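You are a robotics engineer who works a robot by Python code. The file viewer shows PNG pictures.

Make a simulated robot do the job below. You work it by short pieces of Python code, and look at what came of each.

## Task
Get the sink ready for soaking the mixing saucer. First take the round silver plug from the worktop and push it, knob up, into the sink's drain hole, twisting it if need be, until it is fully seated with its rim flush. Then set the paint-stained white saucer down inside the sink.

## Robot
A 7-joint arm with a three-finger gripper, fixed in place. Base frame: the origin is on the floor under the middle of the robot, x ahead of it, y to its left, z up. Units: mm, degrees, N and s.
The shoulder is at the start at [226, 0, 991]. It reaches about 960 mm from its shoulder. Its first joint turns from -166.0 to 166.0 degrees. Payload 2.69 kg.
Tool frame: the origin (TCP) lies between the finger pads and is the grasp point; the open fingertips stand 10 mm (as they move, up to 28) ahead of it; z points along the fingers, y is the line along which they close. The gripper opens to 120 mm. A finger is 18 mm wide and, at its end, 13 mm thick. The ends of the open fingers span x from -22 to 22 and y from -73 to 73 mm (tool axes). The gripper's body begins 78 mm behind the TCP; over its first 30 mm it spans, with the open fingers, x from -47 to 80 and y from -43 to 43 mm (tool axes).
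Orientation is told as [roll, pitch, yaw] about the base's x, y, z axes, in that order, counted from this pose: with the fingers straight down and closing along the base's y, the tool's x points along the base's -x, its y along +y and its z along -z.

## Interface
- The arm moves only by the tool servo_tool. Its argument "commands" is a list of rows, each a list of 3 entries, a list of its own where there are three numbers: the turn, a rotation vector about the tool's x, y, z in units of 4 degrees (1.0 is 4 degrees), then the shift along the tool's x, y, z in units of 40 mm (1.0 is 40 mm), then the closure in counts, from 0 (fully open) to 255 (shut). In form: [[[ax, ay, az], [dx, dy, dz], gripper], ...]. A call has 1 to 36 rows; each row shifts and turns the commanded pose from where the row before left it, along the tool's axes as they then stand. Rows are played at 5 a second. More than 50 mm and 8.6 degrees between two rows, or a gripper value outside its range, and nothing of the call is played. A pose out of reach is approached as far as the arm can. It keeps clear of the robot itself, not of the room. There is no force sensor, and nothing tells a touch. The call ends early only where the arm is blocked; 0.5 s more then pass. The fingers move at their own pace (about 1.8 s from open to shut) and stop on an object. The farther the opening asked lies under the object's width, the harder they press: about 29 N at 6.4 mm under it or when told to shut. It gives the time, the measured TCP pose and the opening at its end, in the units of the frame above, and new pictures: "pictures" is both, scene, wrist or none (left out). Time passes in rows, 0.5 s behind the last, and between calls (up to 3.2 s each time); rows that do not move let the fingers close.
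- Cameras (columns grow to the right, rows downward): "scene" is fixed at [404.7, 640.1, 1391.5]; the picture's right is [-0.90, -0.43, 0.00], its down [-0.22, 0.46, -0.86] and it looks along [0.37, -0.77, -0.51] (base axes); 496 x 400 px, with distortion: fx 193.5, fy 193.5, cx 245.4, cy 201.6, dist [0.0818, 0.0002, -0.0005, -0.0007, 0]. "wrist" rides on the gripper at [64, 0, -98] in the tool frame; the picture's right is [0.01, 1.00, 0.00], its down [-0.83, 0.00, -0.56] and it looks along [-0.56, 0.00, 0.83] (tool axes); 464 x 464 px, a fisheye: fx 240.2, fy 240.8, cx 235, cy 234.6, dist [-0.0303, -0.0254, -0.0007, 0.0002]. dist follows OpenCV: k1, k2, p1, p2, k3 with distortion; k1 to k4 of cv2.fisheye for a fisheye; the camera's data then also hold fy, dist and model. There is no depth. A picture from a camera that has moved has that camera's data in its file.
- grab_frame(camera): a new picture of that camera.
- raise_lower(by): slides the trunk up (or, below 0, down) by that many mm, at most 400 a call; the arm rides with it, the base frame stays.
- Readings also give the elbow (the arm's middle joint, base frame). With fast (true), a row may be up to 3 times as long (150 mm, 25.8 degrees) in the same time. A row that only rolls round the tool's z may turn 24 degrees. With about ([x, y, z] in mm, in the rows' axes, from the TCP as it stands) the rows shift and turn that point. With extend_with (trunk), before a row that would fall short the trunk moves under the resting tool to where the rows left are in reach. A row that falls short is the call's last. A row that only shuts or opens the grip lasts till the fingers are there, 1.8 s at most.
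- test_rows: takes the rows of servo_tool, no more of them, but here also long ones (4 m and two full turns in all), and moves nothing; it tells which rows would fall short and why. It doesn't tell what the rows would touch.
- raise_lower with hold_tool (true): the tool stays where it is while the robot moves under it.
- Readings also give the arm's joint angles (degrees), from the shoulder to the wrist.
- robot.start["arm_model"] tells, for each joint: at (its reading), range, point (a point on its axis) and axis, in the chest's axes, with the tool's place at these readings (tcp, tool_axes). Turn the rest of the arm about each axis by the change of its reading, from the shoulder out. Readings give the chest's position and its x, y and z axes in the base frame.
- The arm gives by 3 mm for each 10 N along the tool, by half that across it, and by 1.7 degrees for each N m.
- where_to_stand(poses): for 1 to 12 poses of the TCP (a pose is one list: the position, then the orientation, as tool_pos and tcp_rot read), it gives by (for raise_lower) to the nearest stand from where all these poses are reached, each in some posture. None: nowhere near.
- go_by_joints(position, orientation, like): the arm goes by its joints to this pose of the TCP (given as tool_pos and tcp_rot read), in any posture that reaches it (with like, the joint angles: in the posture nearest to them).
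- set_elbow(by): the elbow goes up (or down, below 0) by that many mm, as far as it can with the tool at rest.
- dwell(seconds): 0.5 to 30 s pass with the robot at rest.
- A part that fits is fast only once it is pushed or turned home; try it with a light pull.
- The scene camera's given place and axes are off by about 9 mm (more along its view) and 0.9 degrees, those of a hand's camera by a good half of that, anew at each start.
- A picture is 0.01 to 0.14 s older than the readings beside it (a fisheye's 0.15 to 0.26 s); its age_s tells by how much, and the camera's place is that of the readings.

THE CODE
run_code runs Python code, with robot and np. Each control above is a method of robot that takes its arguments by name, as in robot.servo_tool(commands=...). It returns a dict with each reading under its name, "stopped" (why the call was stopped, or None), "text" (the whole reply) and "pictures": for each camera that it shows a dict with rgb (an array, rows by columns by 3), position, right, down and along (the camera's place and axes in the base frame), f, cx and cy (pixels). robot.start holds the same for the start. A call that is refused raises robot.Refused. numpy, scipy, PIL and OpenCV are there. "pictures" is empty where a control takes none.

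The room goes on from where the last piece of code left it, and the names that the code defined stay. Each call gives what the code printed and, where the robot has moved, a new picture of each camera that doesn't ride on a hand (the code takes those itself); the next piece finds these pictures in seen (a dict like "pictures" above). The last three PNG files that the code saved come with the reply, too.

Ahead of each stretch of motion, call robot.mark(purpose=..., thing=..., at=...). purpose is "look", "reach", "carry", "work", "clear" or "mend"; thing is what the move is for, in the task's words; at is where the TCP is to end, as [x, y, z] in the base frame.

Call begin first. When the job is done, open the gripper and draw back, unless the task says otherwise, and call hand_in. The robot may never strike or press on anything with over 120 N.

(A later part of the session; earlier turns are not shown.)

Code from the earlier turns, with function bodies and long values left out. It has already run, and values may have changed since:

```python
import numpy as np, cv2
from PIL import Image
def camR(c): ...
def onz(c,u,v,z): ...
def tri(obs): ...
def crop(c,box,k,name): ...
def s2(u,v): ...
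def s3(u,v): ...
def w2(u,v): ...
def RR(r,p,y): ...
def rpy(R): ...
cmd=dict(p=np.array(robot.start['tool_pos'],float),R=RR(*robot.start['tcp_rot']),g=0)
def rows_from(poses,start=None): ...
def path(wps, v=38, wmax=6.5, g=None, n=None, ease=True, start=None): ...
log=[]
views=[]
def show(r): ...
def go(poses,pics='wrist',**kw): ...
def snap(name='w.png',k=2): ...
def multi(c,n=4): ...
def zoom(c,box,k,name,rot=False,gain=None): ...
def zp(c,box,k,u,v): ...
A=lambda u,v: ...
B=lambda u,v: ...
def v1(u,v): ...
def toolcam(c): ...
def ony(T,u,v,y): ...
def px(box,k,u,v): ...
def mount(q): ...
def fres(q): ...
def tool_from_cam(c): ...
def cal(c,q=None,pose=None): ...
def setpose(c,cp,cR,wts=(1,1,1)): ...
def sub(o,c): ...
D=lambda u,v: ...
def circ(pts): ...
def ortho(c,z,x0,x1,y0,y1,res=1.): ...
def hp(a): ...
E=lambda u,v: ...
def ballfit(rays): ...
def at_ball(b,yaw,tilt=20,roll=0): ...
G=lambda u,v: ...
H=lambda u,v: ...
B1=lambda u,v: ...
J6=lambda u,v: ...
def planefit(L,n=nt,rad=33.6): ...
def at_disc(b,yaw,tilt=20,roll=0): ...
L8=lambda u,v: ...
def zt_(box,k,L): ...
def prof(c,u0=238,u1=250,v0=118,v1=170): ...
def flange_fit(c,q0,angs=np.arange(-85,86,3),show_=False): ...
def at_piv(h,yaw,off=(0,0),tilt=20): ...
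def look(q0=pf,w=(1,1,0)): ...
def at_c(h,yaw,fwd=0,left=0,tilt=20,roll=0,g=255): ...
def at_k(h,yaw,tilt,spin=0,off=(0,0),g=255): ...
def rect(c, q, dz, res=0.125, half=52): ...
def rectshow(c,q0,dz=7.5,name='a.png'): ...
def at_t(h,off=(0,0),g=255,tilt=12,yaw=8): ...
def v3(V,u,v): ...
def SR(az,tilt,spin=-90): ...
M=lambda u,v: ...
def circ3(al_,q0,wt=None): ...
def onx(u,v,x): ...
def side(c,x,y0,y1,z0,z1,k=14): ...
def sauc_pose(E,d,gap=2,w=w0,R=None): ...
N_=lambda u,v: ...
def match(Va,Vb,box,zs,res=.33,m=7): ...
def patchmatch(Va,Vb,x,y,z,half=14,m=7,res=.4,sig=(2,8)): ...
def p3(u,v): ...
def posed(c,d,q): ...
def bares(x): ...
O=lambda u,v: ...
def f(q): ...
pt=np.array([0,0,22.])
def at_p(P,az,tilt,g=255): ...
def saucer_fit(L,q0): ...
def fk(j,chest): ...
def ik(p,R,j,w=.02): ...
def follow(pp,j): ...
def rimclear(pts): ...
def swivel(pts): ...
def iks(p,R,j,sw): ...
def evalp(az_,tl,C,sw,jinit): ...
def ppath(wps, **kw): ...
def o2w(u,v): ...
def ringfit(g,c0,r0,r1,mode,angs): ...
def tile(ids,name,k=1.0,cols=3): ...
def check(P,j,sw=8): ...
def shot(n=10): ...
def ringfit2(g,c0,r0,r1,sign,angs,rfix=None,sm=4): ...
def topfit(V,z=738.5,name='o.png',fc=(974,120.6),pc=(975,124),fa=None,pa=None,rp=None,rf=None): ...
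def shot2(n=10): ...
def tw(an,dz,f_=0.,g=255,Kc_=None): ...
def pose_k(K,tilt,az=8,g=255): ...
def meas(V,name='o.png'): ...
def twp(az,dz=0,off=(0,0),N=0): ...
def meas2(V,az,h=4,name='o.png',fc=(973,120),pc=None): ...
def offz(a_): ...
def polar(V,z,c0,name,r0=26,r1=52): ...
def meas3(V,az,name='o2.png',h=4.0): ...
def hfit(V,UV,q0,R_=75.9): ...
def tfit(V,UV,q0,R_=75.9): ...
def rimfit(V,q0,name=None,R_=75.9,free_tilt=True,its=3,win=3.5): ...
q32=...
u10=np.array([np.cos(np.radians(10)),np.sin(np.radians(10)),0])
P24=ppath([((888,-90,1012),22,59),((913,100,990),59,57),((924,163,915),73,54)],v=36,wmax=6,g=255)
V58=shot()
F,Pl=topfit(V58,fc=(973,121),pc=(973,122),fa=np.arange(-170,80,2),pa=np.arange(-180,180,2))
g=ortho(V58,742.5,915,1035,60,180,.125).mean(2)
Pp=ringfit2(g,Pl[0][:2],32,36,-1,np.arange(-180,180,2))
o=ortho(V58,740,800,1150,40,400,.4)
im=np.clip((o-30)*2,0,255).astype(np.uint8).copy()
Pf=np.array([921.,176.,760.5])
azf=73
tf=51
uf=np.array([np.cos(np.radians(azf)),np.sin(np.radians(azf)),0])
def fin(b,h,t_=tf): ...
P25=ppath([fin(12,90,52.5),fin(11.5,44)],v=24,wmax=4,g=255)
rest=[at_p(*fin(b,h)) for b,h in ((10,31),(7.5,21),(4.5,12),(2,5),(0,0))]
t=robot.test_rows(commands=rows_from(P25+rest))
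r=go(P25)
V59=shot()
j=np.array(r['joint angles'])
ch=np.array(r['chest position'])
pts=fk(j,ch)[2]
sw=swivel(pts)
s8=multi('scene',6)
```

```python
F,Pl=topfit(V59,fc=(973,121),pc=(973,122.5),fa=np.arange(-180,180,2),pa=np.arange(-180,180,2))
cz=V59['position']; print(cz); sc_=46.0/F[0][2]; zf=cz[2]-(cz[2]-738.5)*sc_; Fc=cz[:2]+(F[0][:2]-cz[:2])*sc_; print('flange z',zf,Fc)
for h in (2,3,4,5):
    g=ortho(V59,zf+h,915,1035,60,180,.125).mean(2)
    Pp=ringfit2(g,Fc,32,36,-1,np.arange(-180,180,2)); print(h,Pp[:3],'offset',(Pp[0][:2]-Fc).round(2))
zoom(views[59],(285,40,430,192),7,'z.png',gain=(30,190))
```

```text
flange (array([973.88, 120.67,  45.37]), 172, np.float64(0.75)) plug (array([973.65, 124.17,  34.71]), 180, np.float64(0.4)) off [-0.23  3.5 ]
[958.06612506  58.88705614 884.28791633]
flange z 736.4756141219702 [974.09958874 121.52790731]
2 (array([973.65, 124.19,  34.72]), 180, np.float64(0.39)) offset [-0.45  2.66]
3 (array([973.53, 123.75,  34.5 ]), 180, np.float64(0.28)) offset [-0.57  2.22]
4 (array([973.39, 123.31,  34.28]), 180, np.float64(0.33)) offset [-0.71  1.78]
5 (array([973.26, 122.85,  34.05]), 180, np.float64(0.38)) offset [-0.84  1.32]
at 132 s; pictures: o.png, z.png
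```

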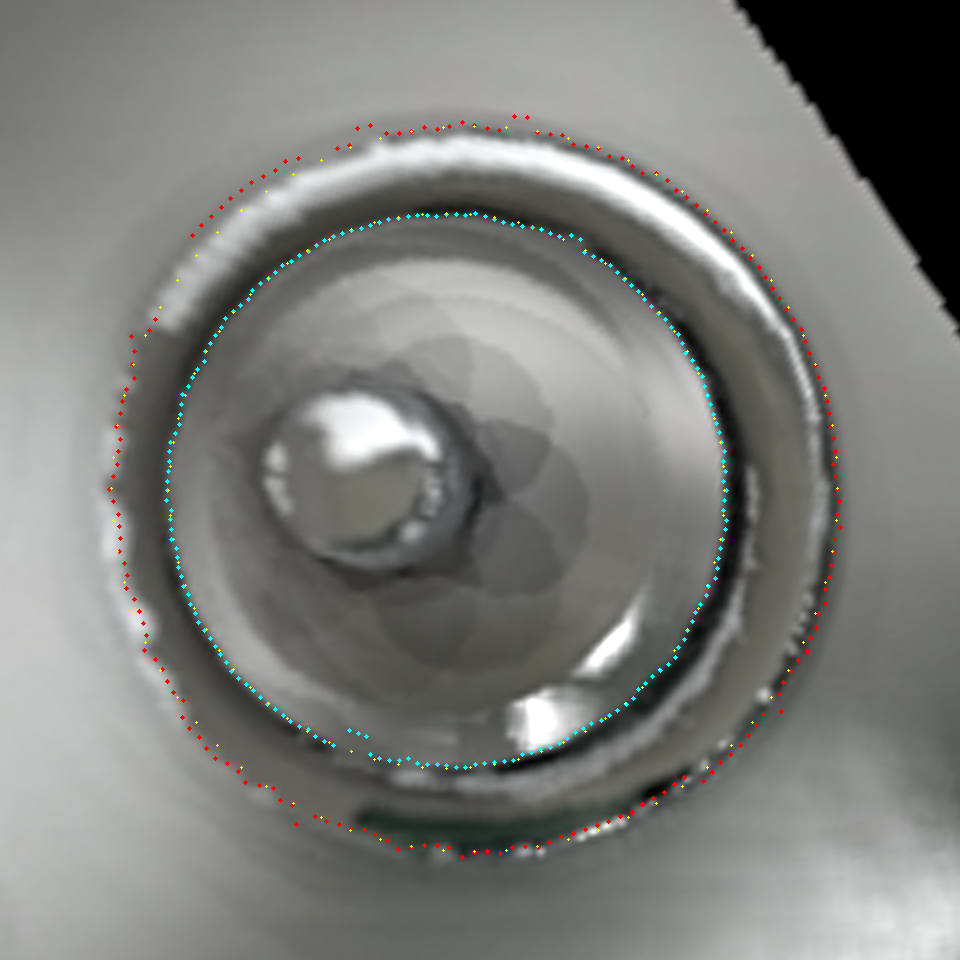

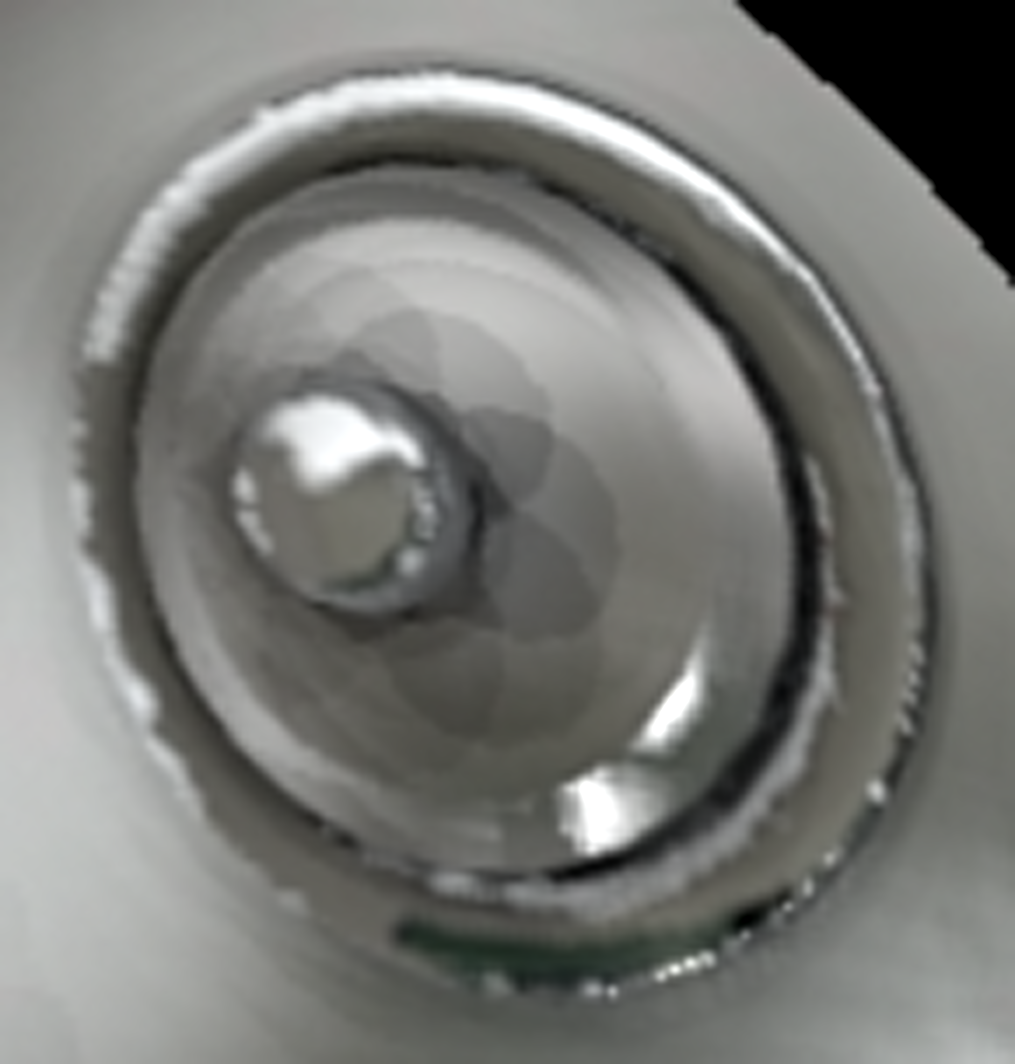

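```python
Pf=np.array([921.,176.,760.0])
rest=[at_p(*fin(b,h,t_)) for b,h,t_ in ((11,38,51),(10,31,51),(8,23,50.5),(5.5,15,50),(3,8,49.5),(1.2,3,49),(0,0,49))]
check(rest,j,28)
robot.mark(purpose='carry',thing='paint-stained white saucer',at=[float(v) for v in rest[-1][0]])
r=go(rest)
V60=shot()
j=np.array(r['joint angles']); ch=np.array(r['chest position']); pts=fk(j,ch)[2]; print('swivel',swivel(pts),'rim',rimclear(pts))
a_=views[31].get('avg',views[31]['rgb']).astype(np.float32); b_=views[-1]['avg'].astype(np.float32)
zoom(dict(rgb=np.dstack([a_.mean(2),b_.mean(2),b_.mean(2)])),(120,75,330,320),4,'z.png')
s8=multi('scene',6); zoom(dict(rgb=s8),(120,130,330,290),5,'s.png')
```

```text
[913. 149. 812.] j [-27. 100. 117.  67. 118.  90. -26.] rim 83 tap 184 lowest [891. 154. 765.]
[913. 150. 805.] j [-27.  99. 117.  67. 118.  89. -27.] rim 77 tap 185 lowest [892. 155. 758.]
[914. 152. 797.] j [-27.  98. 118.  66. 118.  88. -27.] rim 72 tap 185 lowest [892. 157. 751.]
[914. 155. 789.] j [-27.  98. 118.  66. 118.  87. -26.] rim 67 tap 185 lowest [893. 159. 743.]
[915. 157. 782.] j [-27.  97. 118.  65. 118.  87. -26.] rim 63 tap 185 lowest [893. 161. 736.]
[916. 159. 777.] j [-27.  97. 118.  65. 117.  86. -26.] rim 61 tap 185 lowest [894. 162. 731.]
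[916. 160. 774.] j [-27.  97. 119.  64. 118.  86. -26.] rim 59 tap 186 lowest [894. 164. 728.]
{'stopped': None, 'clock': 133.5, 'tool_pos': [916.6, 159.3, 777.3], 'tcp_rot': [-50.3, 0.0, 163.1], 'grip_width': 5.2, 'joint angles': [-26.3, 98.1, 121.4, 64.6, 116.0, 85.1, -27.3], 'elbow': [558.1, 133.1, 1060.2], 'chest position': [126.1, 0.7, 1028.8]}
cmd [916.1 160.1 774.4] [-49.  -0. 163.] err [ 0.5 -0.8  2.9]
view 60
from cam [918.4 159.2 777.7] [-5.0410e+01  1.1000e-01  1.6305e+02] -> used [917.  159.5 776.5] [-4.9900e+01  4.0000e-02  1.6305e+02]
swivel 31.17680714859887 rim 60.12727498514145
at 133 s; pictures: scene, w.png, z.png, s.png
```

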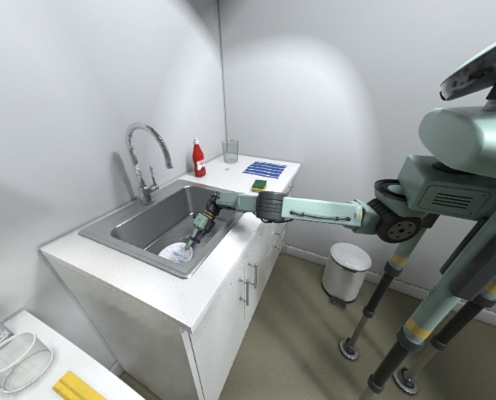

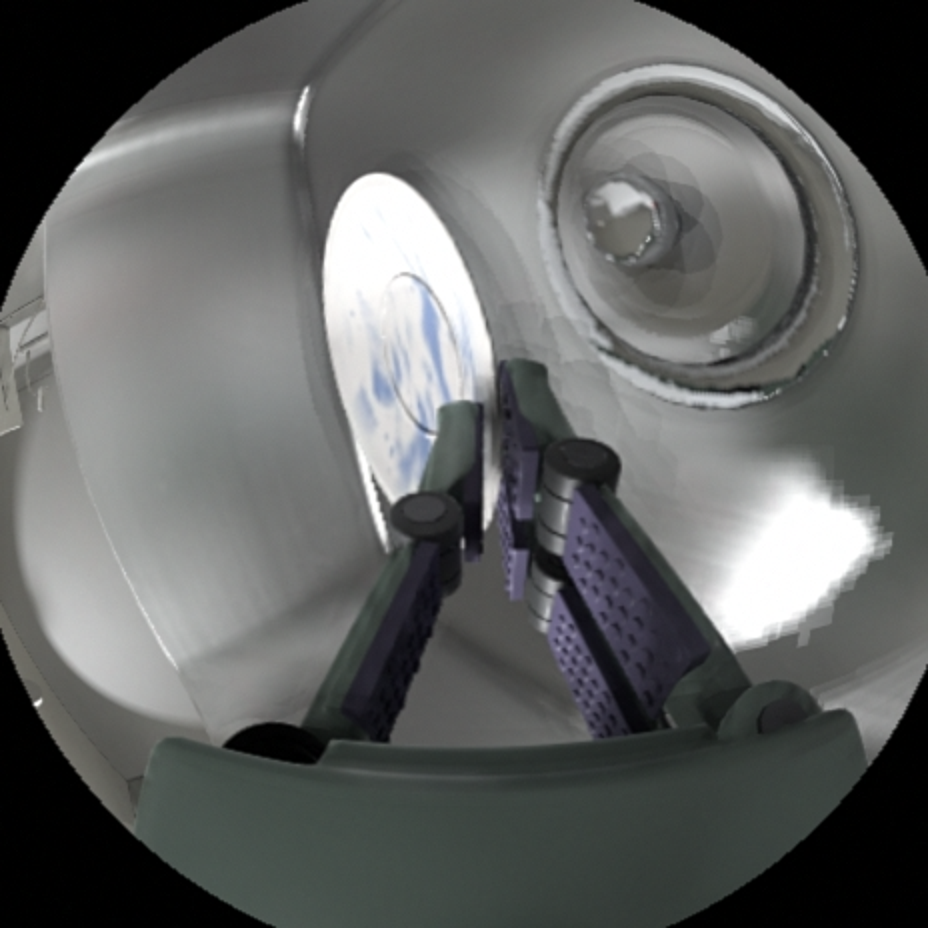

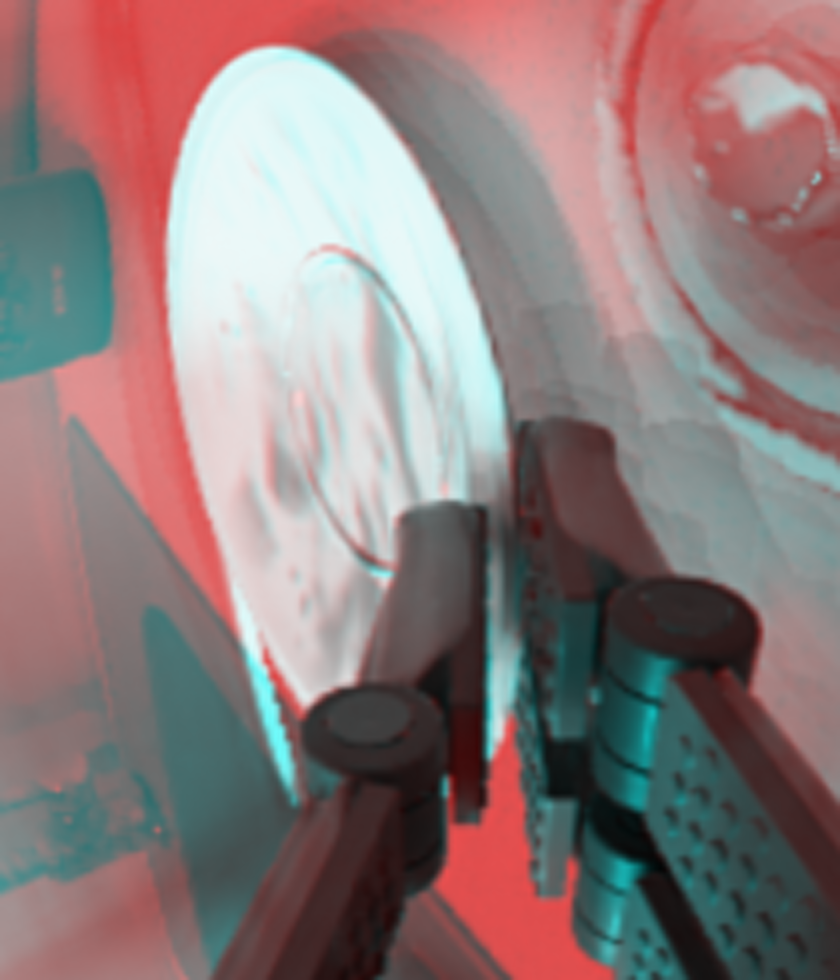

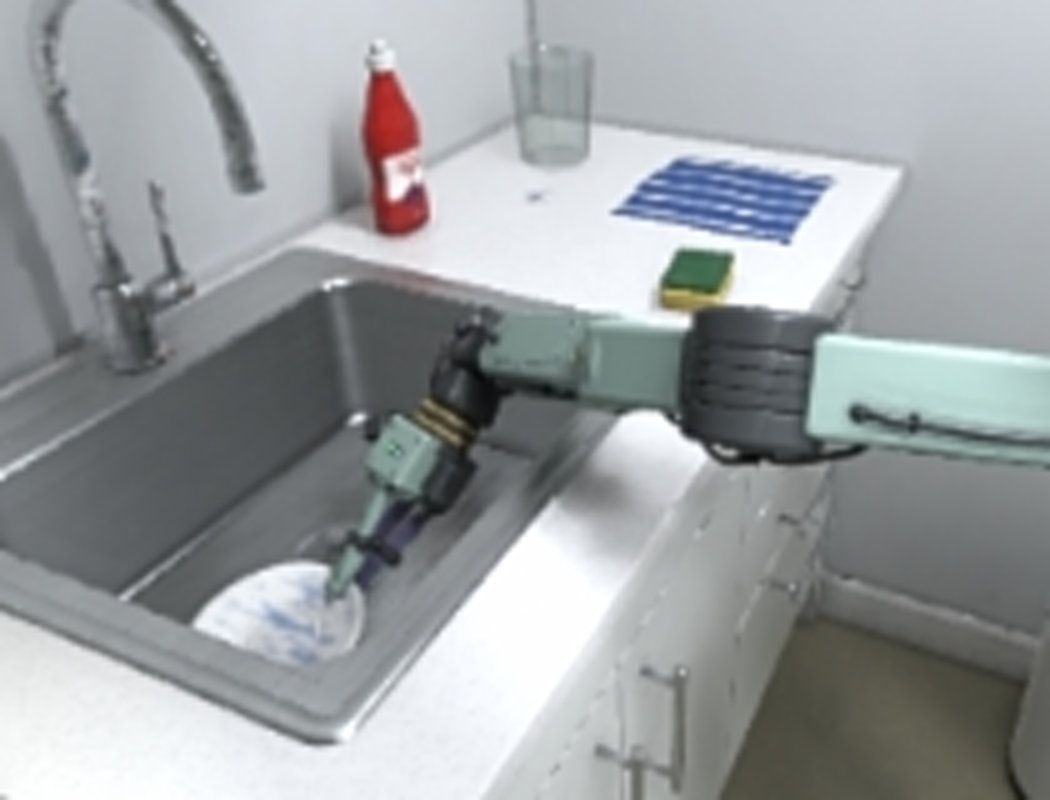

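```python
views[60]['avg']=multi('wrist',24); V60=cal(views[60]); print(V60['position'])
zoom(views[60],(258,22,442,212),6,'z.png',gain=(40,210))
o=ortho(V60,738.5,915,1035,60,180,.125); im=np.clip((o-40)*1.5,0,255).astype(np.uint8); Image.fromarray(im).save('o.png')
```

```text
[963.11222356  71.60373915 844.50164051]
at 133 s; pictures: z.png, o.png
```

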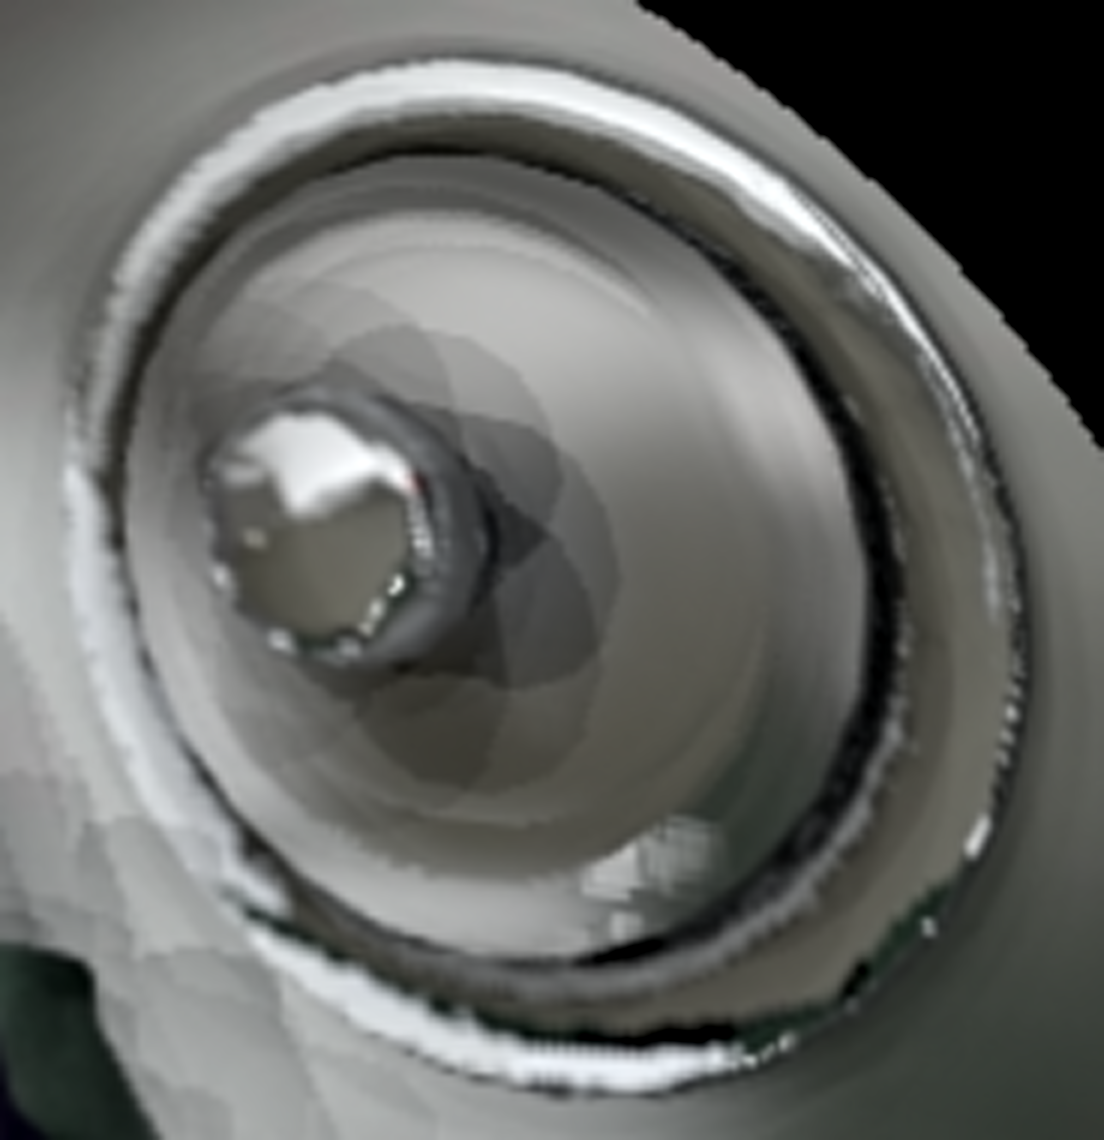

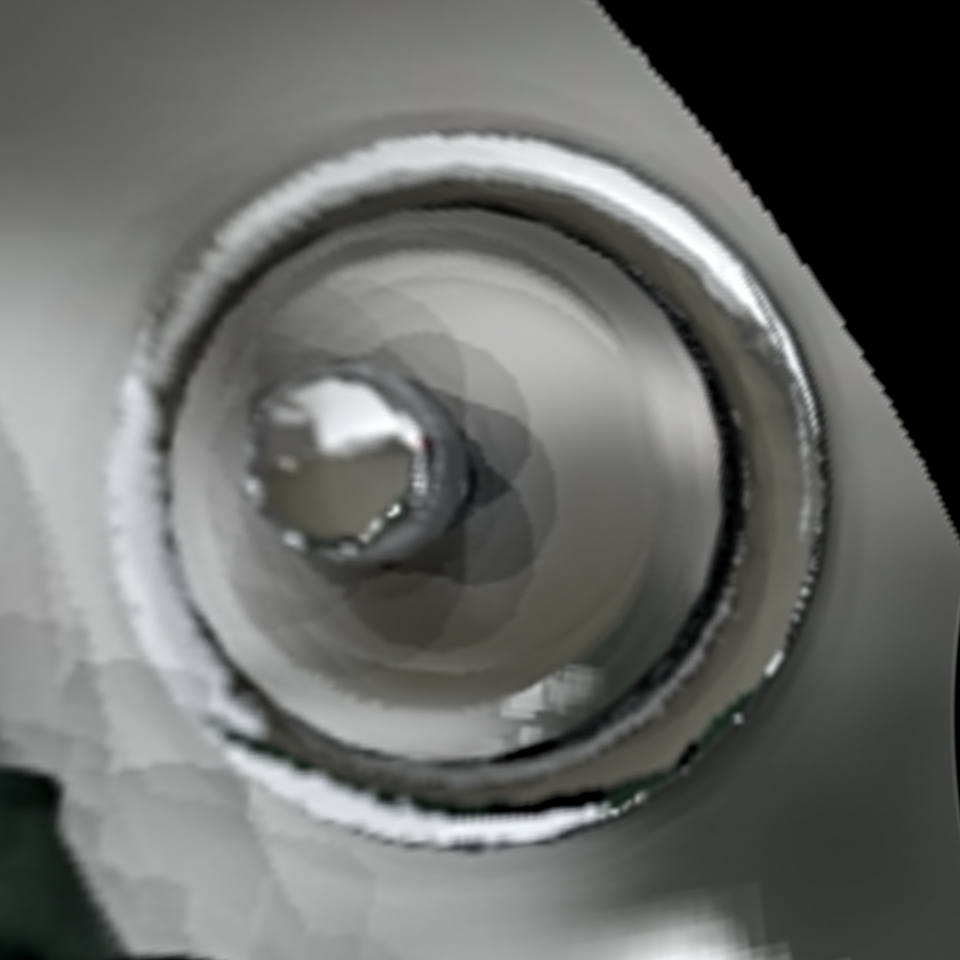

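```python
for i,l in enumerate(log):
    p_=np.array(l['tool_pos'])
    if p_[2]<800 and p_[1]<130 and l['clock']<75: print(i,l['clock'],l['tool_pos'],l['tcp_rot'],l['grip_width'],l['stopped'])
import linecache
ks=[k for k in linecache.cache.keys() if str(k).startswith('code')]
print(len(ks),ks[:5])
```

```text
6 15.1 [967.6, 120.0, 790.7] [0.2, -20.0, 7.8] 19.9 None
7 16.2 [967.0, 118.5, 782.6] [0.1, -20.7, 7.8] 19.9 None
8 17.8 [969.1, 121.1, 780.3] [0.5, -20.7, 35.1] 19.9 None
9 19.6 [965.4, 117.4, 780.1] [0.2, -20.3, 8.7] 21.1 None
10 20.6 [966.0, 119.1, 784.7] [0.0, -19.6, 8.2] 21.1 None
11 21.4 [967.4, 117.7, 779.6] [0.0, -19.6, 8.2] 21.0 None
12 23.8 [970.2, 115.9, 780.1] [0.2, -20.1, 59.6] 20.5 None
13 26.8 [965.1, 119.9, 779.9] [0.6, -20.0, -6.7] 20.6 None
14 28.9 [966.1, 120.8, 782.1] [-0.1, -19.9, -6.1] 20.6 None
15 30.3 [965.9, 120.0, 781.7] [0.1, -15.1, 0.0] 19.9 None
16 35.6 [970.0, 121.4, 778.6] [7.1, -8.2, -32.5] 20.0 None
17 40.2 [972.7, 114.5, 780.3] [-3.6, -10.3, 24.8] 20.0 None
18 41.8 [970.3, 120.5, 780.3] [0.0, -11.2, 8.0] 20.0 None
19 43.3 [970.0, 119.8, 785.2] [-0.1, -14.8, 8.0] 49.7 None
20 45.0 [968.4, 120.2, 794.6] [-0.2, -12.1, 8.1] 0.0 None
21 46.4 [968.3, 118.8, 793.6] [0.1, -12.7, 8.2] 0.0 None
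121 ['code0', 'code1', 'code2', 'code3', 'code4']
at 133 s; pictures: none, as the robot has not moved
```

```python
up=[at_p(*fin(b,h,t_)) for b,h,t_ in ((1.2,4,49),(4,12,50),(8,24,51),(11,39,52))]
Pw=np.array([881.3,-286.8,931.3])
def finw(b,h,t_): return (Pw-b*u10+[0,0,h],10,t_)
st=(up[-1][0]+up[-1][1]@pt,up[-1][1])
pp=path([(np.array(P_,float),SR(a_,t_)) for P_,a_,t_ in (((918,160,905),73,55),((912,100,985),59,57),((886,-90,1010),22,58),((872,-245,1003),11,55),finw(11.5,44,52))],start=st,v=36,wmax=6,g=255)
P26=up+[(p_-R_@pt,R_,g_) for p_,R_,g_ in pp]
print(len(P26)); check(P26,j,28)
t=robot.test_rows(commands=rows_from(P26)); print(t['text'])
# lowest point of the saucer along the way
sc_t=np.array([0,-22.,86.]); nS=np.array([0,-np.sin(np.radians(71)),-np.cos(np.radians(71))]); eS=np.cross([1.,0,0],nS); th=np.radians(np.arange(0,360,15))
rimS=sc_t+76*(np.cos(th)[:,None]*[1.,0,0]+np.sin(th)[:,None]*eS); footS=sc_t-18.5*nS+36*(np.cos(th)[:,None]*[1.,0,0]+np.sin(th)[:,None]*eS)
for p_,R_,_ in P26:
    Q=p_+np.vstack([rimS,footS])@R_.T; print(Q[:,2].min().round(0),'y',Q[:,1].min().round(0),Q[:,1].max().round(0),'x',Q[:,0].min().round(0),Q[:,0].max().round(0))
```

```text
24
[916. 159. 778.] j [-28.  97. 118.  65. 117.  86. -26.] rim 62 tap 185 lowest [894. 162. 732.]
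[915. 156. 786.] j [-27.  98. 118.  66. 118.  87. -27.] rim 65 tap 185 lowest [893. 160. 740.]
[914. 152. 798.] j [-27.  99. 118.  67. 118.  89. -27.] rim 72 tap 185 lowest [892. 157. 751.]
[913. 149. 813.] j [-27. 100. 117.  68. 118.  90. -27.] rim 80 tap 185 lowest [891. 155. 766.]
[913. 149. 826.] j [-28. 101. 117.  68. 118.  91. -26.] rim 90 tap 184 lowest [892. 155. 779.]
[913. 148. 853.] j [-28. 103. 115.  69. 118.  93. -25.] rim 111 tap 165 lowest [892. 154. 807.]
[913. 146. 888.] j [-28. 105. 114.  69. 117.  95. -23.] rim 134 tap 140 lowest [892. 153. 841.]
[913. 143. 920.] j [-28. 108. 112.  70. 117.  96. -21.] rim 156 tap 121 lowest [892. 151. 873.]
[910. 129. 953.] j [-30. 111. 110.  75. 117.  96. -19.] rim 182 tap 104 lowest [890. 140. 907.]
[906. 105. 984.] j [-31. 114. 107.  79. 117.  96. -17.] rim 204 tap 108 lowest [888. 117. 937.]
[902.  80. 998.] j [-32. 116. 105.  83. 117.  95. -16.] rim 214 tap 111 lowest [885.  94. 952.]
[ 897.   55. 1005.] j [-33. 117. 103.  88. 118.  93. -15.] rim 219 tap 113 lowest [882.  71. 959.]
[ 891.   28. 1011.] j [-34. 118. 102.  92. 118.  91. -14.] rim 224 tap 125 lowest [878.  45. 965.]
[ 8.850e+02 -1.000e+00  1.015e+03] j [-34. 119. 100.  95. 119.  89. -13.] rim 228 tap 137 lowest [874.  18. 969.]
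[ 880.  -31. 1019.] j [-34. 119.  99.  98. 119.  87. -12.] rim 231 tap 155 lowest [870. -11. 972.]
[ 874.  -61. 1021.] j [-33. 120.  98. 101. 120.  85. -11.] rim 232 tap 179 lowest [867. -40. 975.]
[ 869.  -92. 1022.] j [-33. 120.  97. 103. 120.  82.  -9.] rim 232 tap 207 lowest [865. -70. 975.]
[ 866. -125. 1022.] j [-30. 120.  97. 102. 120.  82.  -9.] rim 234 tap 237 lowest [ 876. -144.  975.]
[ 862. -159. 1021.] j [-26. 120.  97. 101. 119.  82.  -8.] rim 236 tap 270 lowest [ 871. -179.  975.]
[ 858. -195. 1020.] j [-22. 120.  98.  99. 118.  81.  -8.] rim 237 tap 305 lowest [ 867. -215.  973.]
[ 856. -229. 1017.] j [-18. 120.  99.  97. 117.  81.  -7.] rim 237 tap 339 lowest [ 862. -250.  971.]
[ 854. -260. 1012.] j [-13. 119. 100.  94. 116.  80.  -6.] rim 236 tap 371 lowest [ 859. -282.  966.]
[ 853. -282.  997.] j [-10. 118. 102.  91. 115.  80.  -6.] rim 226 tap 396 lowest [ 857. -304.  951.]
[ 853. -292.  989.] j [ -8. 117. 103.  90. 115.  80.  -6.] rim 220 tap 408 lowest [ 848. -270.  942.]
every row is in reach
708.0 y 164.0 306.0 x 863.0 1015.0
718.0 y 161.0 304.0 x 863.0 1014.0
731.0 y 157.0 301.0 x 862.0 1013.0
748.0 y 155.0 299.0 x 861.0 1012.0
762.0 y 154.0 299.0 x 861.0 1012.0
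790.0 y 154.0 299.0 x 861.0 1012.0
827.0 y 152.0 298.0 x 861.0 1013.0
861.0 y 149.0 295.0 x 862.0 1013.0
896.0 y 133.0 280.0 x 866.0 1017.0
928.0 y 105.0 253.0 x 869.0 1019.0
943.0 y 77.0 225.0 x 871.0 1022.0
951.0 y 47.0 195.0 x 874.0 1023.0
957.0 y 14.0 163.0 x 875.0 1025.0
961.0 y -21.0 128.0 x 875.0 1024.0
965.0 y -58.0 92.0 x 875.0 1024.0
967.0 y -96.0 55.0 x 874.0 1023.0
969.0 y -134.0 16.0 x 873.0 1021.0
967.0 y -171.0 -20.0 x 871.0 1019.0
965.0 y -210.0 -58.0 x 868.0 1016.0
963.0 y -249.0 -97.0 x 866.0 1013.0
959.0 y -287.0 -135.0 x 864.0 1010.0
952.0 y -320.0 -169.0 x 862.0 1008.0
934.0 y -343.0 -192.0 x 861.0 1006.0
924.0 y -353.0 -202.0 x 861.0 1005.0
at 133 s; pictures: scene
```

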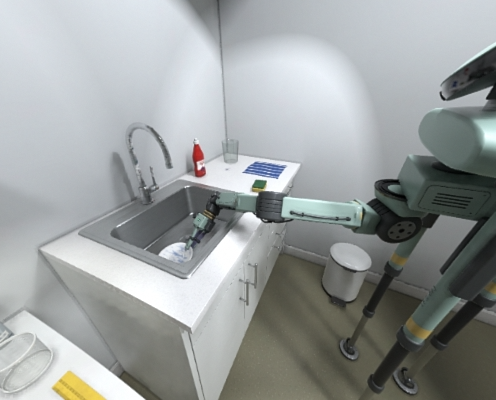

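```python
robot.mark(purpose='mend',thing='paint-stained white saucer',at=[float(v) for v in P26[-1][0]])
r=go(P26[:5])
V61=shot()
a_=views[59]['avg'].astype(np.float32); b_=views[-1]['avg'].astype(np.float32)
zoom(dict(rgb=np.dstack([a_.mean(2),b_.mean(2),b_.mean(2)])),(150,75,330,320),4,'z.png')
```

```text
{'stopped': None, 'clock': 134.9, 'tool_pos': [911.9, 147.8, 824.6], 'tcp_rot': [-52.1, -0.2, 162.9], 'grip_width': 2.5, 'joint angles': [-26.5, 102.9, 120.1, 68.5, 114.6, 88.9, -27.1], 'elbow': [558.9, 131.4, 1091.7], 'chest position': [126.6, 0.6, 1026.5]}
cmd [912.8 148.7 825.8] [-52.3   0.  163. ] err [-0.9 -0.9 -1.2]
view 61
from cam [912.8 146.5 825.6] [-5.2230e+01 -1.3000e-01  1.6303e+02] -> used [912.5 147.7 825.3] [-5.2230e+01 -1.1000e-01  1.6298e+02]
at 135 s; pictures: scene, w.png, z.png
```

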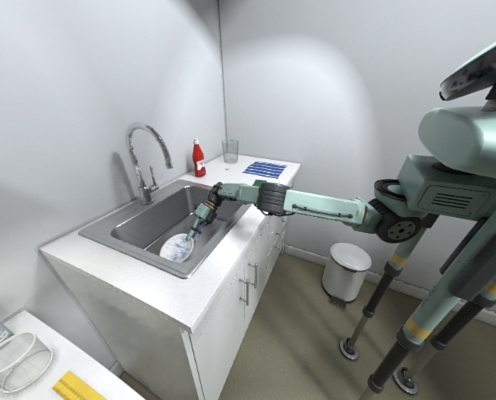

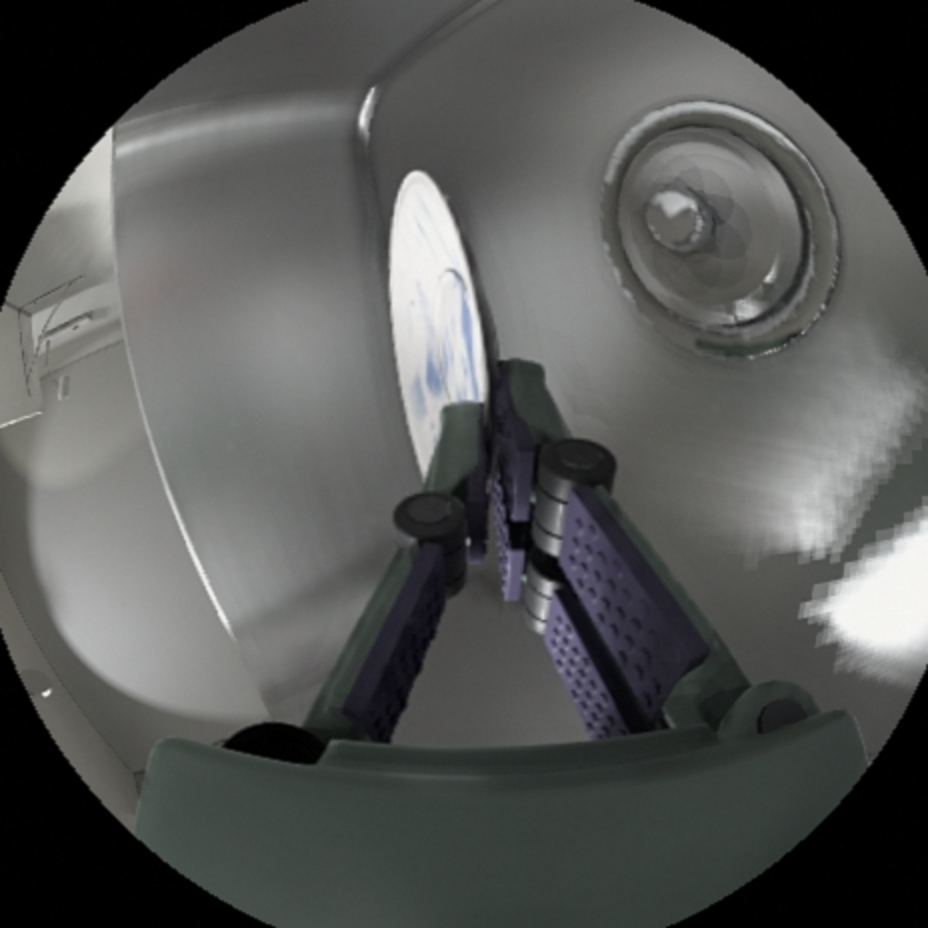

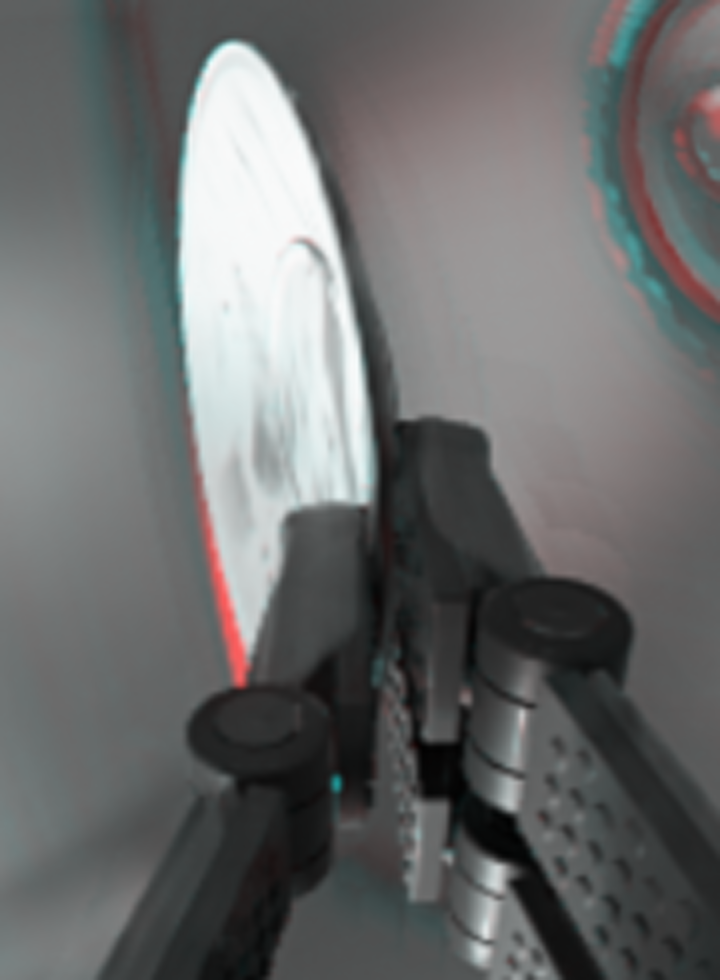

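```python
restw=[at_p(*finw(b,h,52)) for b,h in ((11,37),(10,30),(7.5,21),(4.5,12),(2,5),(0,0))]
P27=P26[5:]+restw
t=robot.test_rows(commands=rows_from(P27)); print(t['text'])
robot.mark(purpose='mend',thing='paint-stained white saucer',at=[float(v) for v in P27[-1][0]])
r=go(P27)
V62=shot()
a_=views[31]['avg'].astype(np.float32); b_=views[-1]['avg'].astype(np.float32)
zoom(dict(rgb=np.dstack([a_.mean(2),b_.mean(2),b_.mean(2)])),(120,75,330,320),4,'z.png')
```

```text
every row is in reach
{'stopped': None, 'clock': 140.3, 'tool_pos': [862.9, -290.1, 947.5], 'tcp_rot': [-53.5, -0.1, 99.7], 'grip_width': 3.5, 'joint angles': [-9.7, 104.2, 95.4, 90.3, 129.3, 86.1, -3.7], 'elbow': [577.3, 21.7, 1111.5], 'chest position': [126.0, 0.1, 1027.3]}
cmd [ 864.2 -289.8  944.8] [-52.   0. 100.] err [-1.3 -0.3  2.7]
view 62
from cam [ 862.2 -291.5  949.5] [-5.340e+01 -8.000e-02  9.968e+01] -> used [ 863.1 -290.5  947.3] [-5.297e+01 -6.000e-02  9.979e+01]
at 140 s; pictures: scene, w.png, z.png
```

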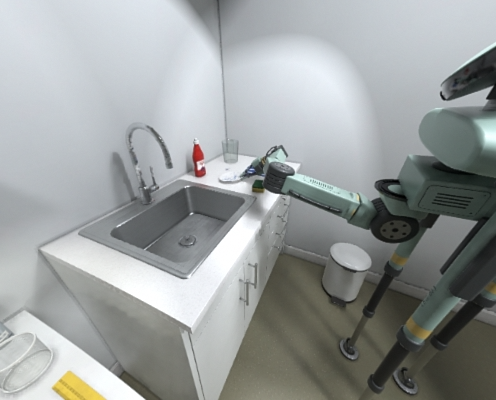

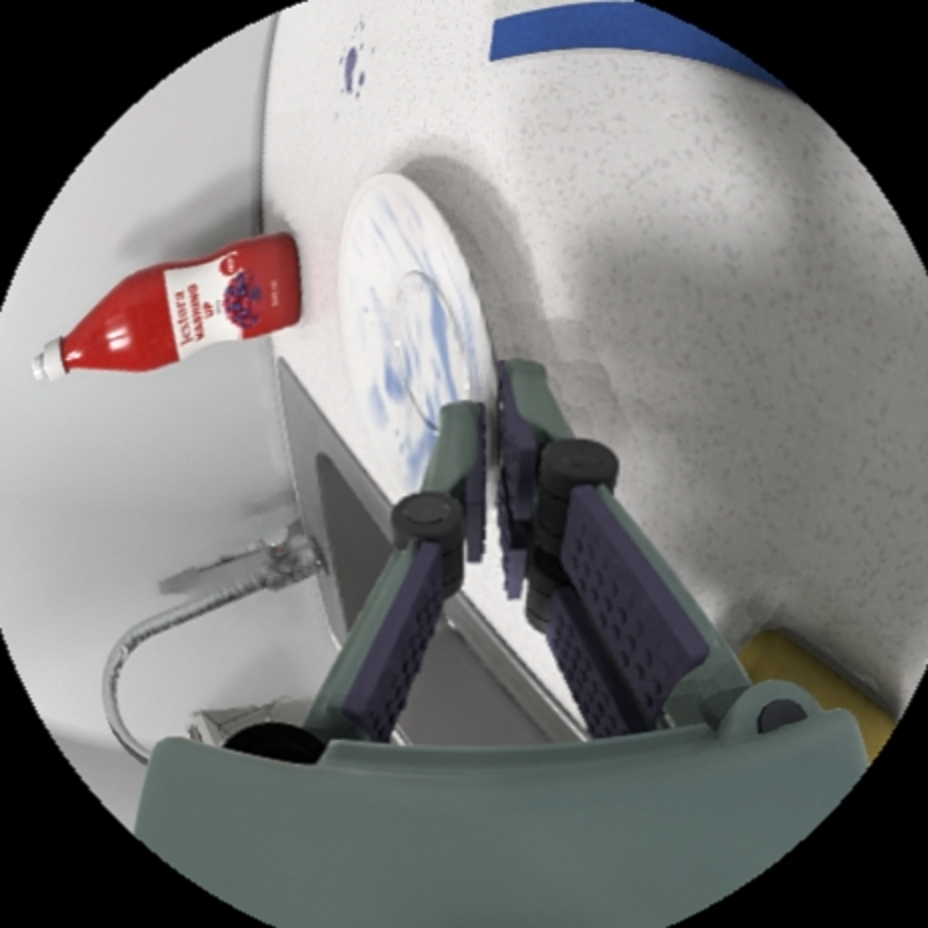

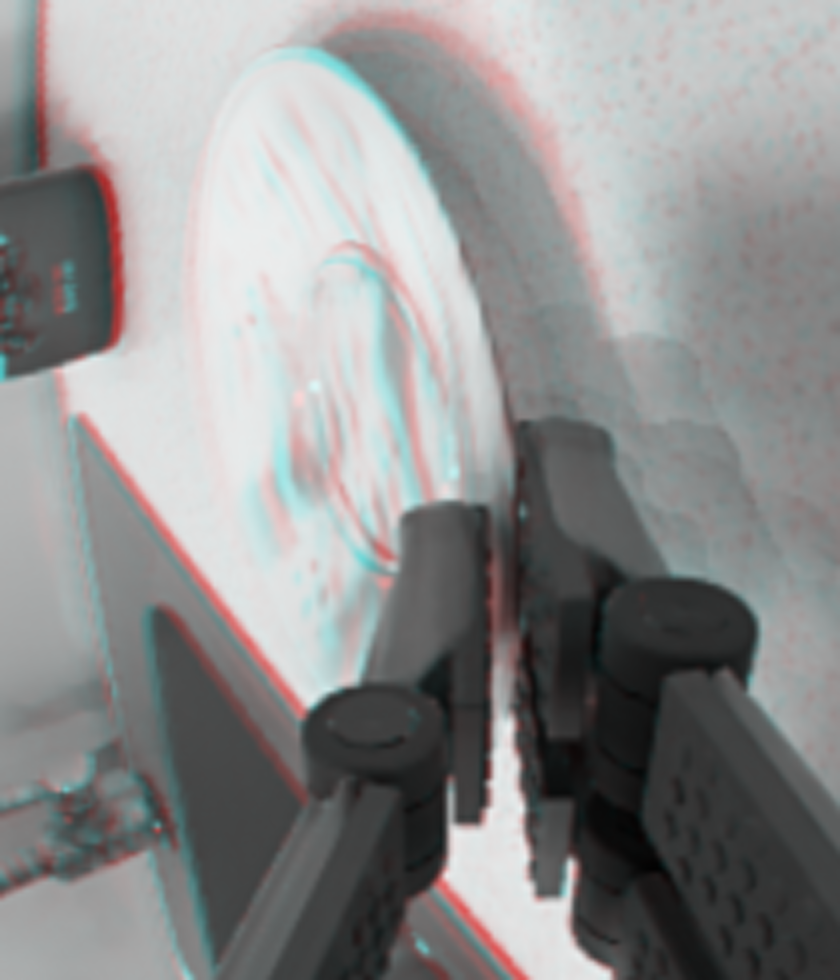

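```python
p0r=cmd['p']+[0,0,-1.5]; R0r=cmd['R']
rel=[(p0r,R0r,255)]+[(p0r+R0r@np.array(d_,float),R0r,g_) for d_,g_ in (((0,-1,0),232),((0,-2.5,0),212),((0,-2.5,0),212),((0,-3,-5),208),((0,-4,-16),200),((0,-8,-32),190))]
TT=21.; K0=np.array([974.0,120.6,762.8])
def ks_(az,dz=0,off=(0,0),N=0,dt=0,g=255,side=0):
    R=SR(az,TT+dt,-180); u=np.array([np.cos(np.radians(az)),np.sin(np.radians(az)),0]); l=np.array([-u[1],u[0],0])
    return (K0+[off[0],off[1],-dz-0.281*N]+u*.055*N+l*side-R@np.array([0,0,22.]),R,g)
A0,A1=68,-50
pg4=ks_(A0)[0]
wps=[((846,-262,1003),SR(12,47,-102)),((878,-130,1003),SR(22,35,-135)),((915,-5,930),SR(42,25,-168)),((950,80,845),SR(62,21.5,-180)),(pg4+[-2,-3,24],SR(A0,TT,-180))]
P28=path(wps,v=40,wmax=7.8,g=170,start=rel[-1][:2])
print(len(rel),len(P28))
j=np.array(log[-1]['joint angles']); ch=np.array(log[-1]['chest position'])
j2=check(P28,j,3)
stroke=[ks_(a_,N=25) for a_ in np.linspace(A0,A1,9)]
check(stroke,j2,-8)
t=robot.test_rows(commands=rows_from(rel+P28)); print(t['text'])
t=robot.test_rows(commands=rows_from([rel[-1]]+P28[2::3]+[P28[-1],ks_(A0)]+stroke)); print(t['text'])
```

```text
7 22
[ 844. -288.  977.] j [-10.  99.  85.  92. 132.  95.   0.] rim 180 tap 409 lowest [ 839. -268.  930.]
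[ 845. -276.  994.] j [-11. 101.  83.  91. 128.  96.  -3.] rim 192 tap 391 lowest [ 837. -260.  946.]
[ 846. -258. 1003.] j [-13. 102.  82.  90. 125.  96.  -8.] rim 201 tap 371 lowest [ 836. -247.  954.]
[ 850. -237. 1003.] j [-15. 102.  81.  90. 123.  97. -14.] rim 204 tap 350 lowest [ 837. -231.  953.]
[ 855. -214. 1003.] j [-17. 103.  81.  89. 120.  97. -19.] rim 207 tap 327 lowest [ 842. -213.  953.]
[ 861. -189. 1003.] j [-20. 103.  81.  88. 118.  97. -23.] rim 211 tap 305 lowest [ 848. -193.  954.]
[ 868. -164. 1003.] j [-22. 104.  81.  87. 115.  96. -28.] rim 215 tap 284 lowest [ 854. -173.  954.]
[ 875. -141. 1003.] j [-24. 104.  81.  85. 113.  95. -32.] rim 218 tap 266 lowest [ 862. -155.  955.]
[ 881. -121. 1002.] j [-25. 104.  81.  83. 111.  95. -36.] rim 221 tap 245 lowest [ 869. -139.  956.]
[ 886. -102.  998.] j [-26. 104.  81.  82. 110.  96. -41.] rim 220 tap 227 lowest [ 876. -124.  953.]
[891. -84. 990.] j [-27. 104.  82.  80. 110.  96. -47.] rim 218 tap 198 lowest [ 884. -109.  946.]
[895. -67. 979.] j [-27. 103.  83.  78. 109.  96. -52.] rim 213 tap 170 lowest [892. -95. 936.]
[900. -50. 966.] j [-28. 103.  84.  76. 108.  96. -57.] rim 208 tap 145 lowest [901. -80. 924.]
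[906. -33. 952.] j [-28. 102.  85.  74. 108.  95. -63.] rim 201 tap 124 lowest [910. -64. 912.]
[912. -15. 937.] j [-29. 101.  86.  72. 107.  94. -67.] rim 194 tap 110 lowest [920. -48. 899.]
[918.   4. 923.] j [-29. 100.  87.  69. 107.  94. -72.] rim 187 tap 94 lowest [931. -29. 885.]
[925.  24. 905.] j [-29.  99.  88.  65. 107.  93. -76.] rim 176 tap 85 lowest [942.  -8. 869.]
[933.  44. 885.] j [-28.  97.  89.  61. 107.  92. -81.] rim 164 tap 89 lowest [954.  13. 849.]
[942.  64. 863.] j [-26.  95.  91.  55. 107.  91. -84.] rim 151 tap 104 lowest [967.  36. 828.]
[953.  86. 839.] j [-24.  94.  92.  47. 108.  89. -86.] rim 136 tap 86 lowest [915.  93. 805.]
[964. 102. 818.] j [-21.  92.  93.  38. 108.  87. -84.] rim 123 tap 79 lowest [926. 108. 784.]
[969. 110. 807.] j [-18.  91.  93.  31. 108.  86. -82.] rim 116 tap 77 lowest [931. 114. 773.]
[972. 115. 776.] j [-17.  86.  83.  28. 119.  86. -80.] rim 84 tap 97 lowest [933. 119. 742.]
[970. 115. 776.] j [-25.  85.  83.  43. 118.  84. -72.] rim 80 tap 98 lowest [934. 129. 742.]
[969. 117. 776.] j [-31.  84.  84.  51. 116.  80. -60.] rim 78 tap 99 lowest [938. 139. 742.]
[968. 118. 776.] j [-35.  84.  84.  55. 113.  76. -45.] rim 76 tap 99 lowest [944. 148. 742.]
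[968. 120. 776.] j [-37.  84.  84.  57. 108.  73. -29.] rim 76 tap 100 lowest [951. 154. 742.]
[968. 121. 776.] j [-39.  84.  84.  55. 102.  71. -11.] rim 76 tap 100 lowest [961. 159. 742.]
[968. 123. 776.] j [-38.  84.  84.  51.  95.  70.   9.] rim 78 tap 100 lowest [971. 161. 742.]
[969. 124. 776.] j [-36.  85.  83.  43.  88.  72.  30.] rim 80 tap 100 lowest [981. 161. 742.]
[970. 126. 776.] j [-29.  86.  83.  28.  82.  77.  54.] rim 84 tap 100 lowest [991. 157. 742.]
every row is in reach
every row is in reach
at 140 s; pictures: scene
```

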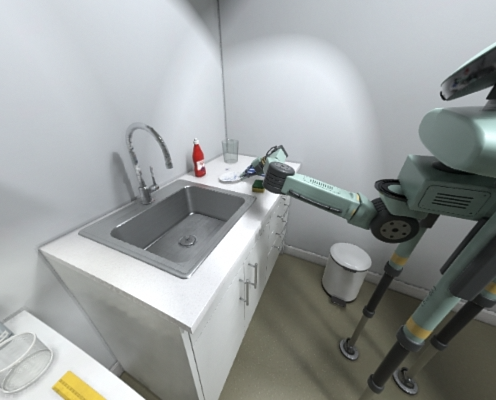

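```python
robot.mark(purpose='clear',thing='paint-stained white saucer',at=[float(v) for v in rel[-1][0]])
r=go(rel)
V63=shot(6); q63=rimfit(V63,[941,-277,932],'r63.png'); print('before',q32.round(1))
ok=abs(q63[0]-941)<8 and abs(q63[1]+277)<8 and np.degrees(np.abs(q63[3:])).max()<4
if ok:
    A0,A1=69,-52; pg4=ks_(A0)[0]
    wps[-1]=(pg4+[-2,-3,24],SR(A0,TT,-180))
    P28=path(wps,v=40,wmax=7.8,g=170)
    robot.mark(purpose='mend',thing='round silver plug',at=[float(v) for v in P28[-1][0]])
    r=go(P28)
    V64=shot(12)
    F,Pl=topfit(V64,fc=(974,120.5),pc=(973.8,120.5),fa=np.r_[np.arange(0,150,2),np.arange(225,290,2)],pa=np.r_[np.arange(-20,150,2),np.arange(215,300,2)])
    print(V64['position'])
```

```text
{'stopped': None, 'clock': 142.6, 'tool_pos': [844.0, -293.8, 968.6], 'tcp_rot': [-52.0, -0.2, 99.8], 'grip_width': 30.7, 'joint angles': [-9.9, 105.5, 92.2, 92.1, 126.6, 89.5, -2.8], 'elbow': [577.2, 25.0, 1124.4], 'chest position': [126.0, -0.6, 1028.1]}
cmd [ 844.2 -293.3  969.3] [-52.   0. 100.] err [-0.2 -0.5 -0.7]
view 63
from cam [ 844.9 -294.8  970.8] [-52.01  -0.25  99.85] -> used [ 844.4 -294.   969.6] [-52.    -0.15  99.88]
[ 950.4 -275.9  925.4] [1.  0.5] 100 0.69
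before [ 938.9 -278.3  933.4    0.     0. ]
at 143 s; pictures: scene, w.png, r63.png
```

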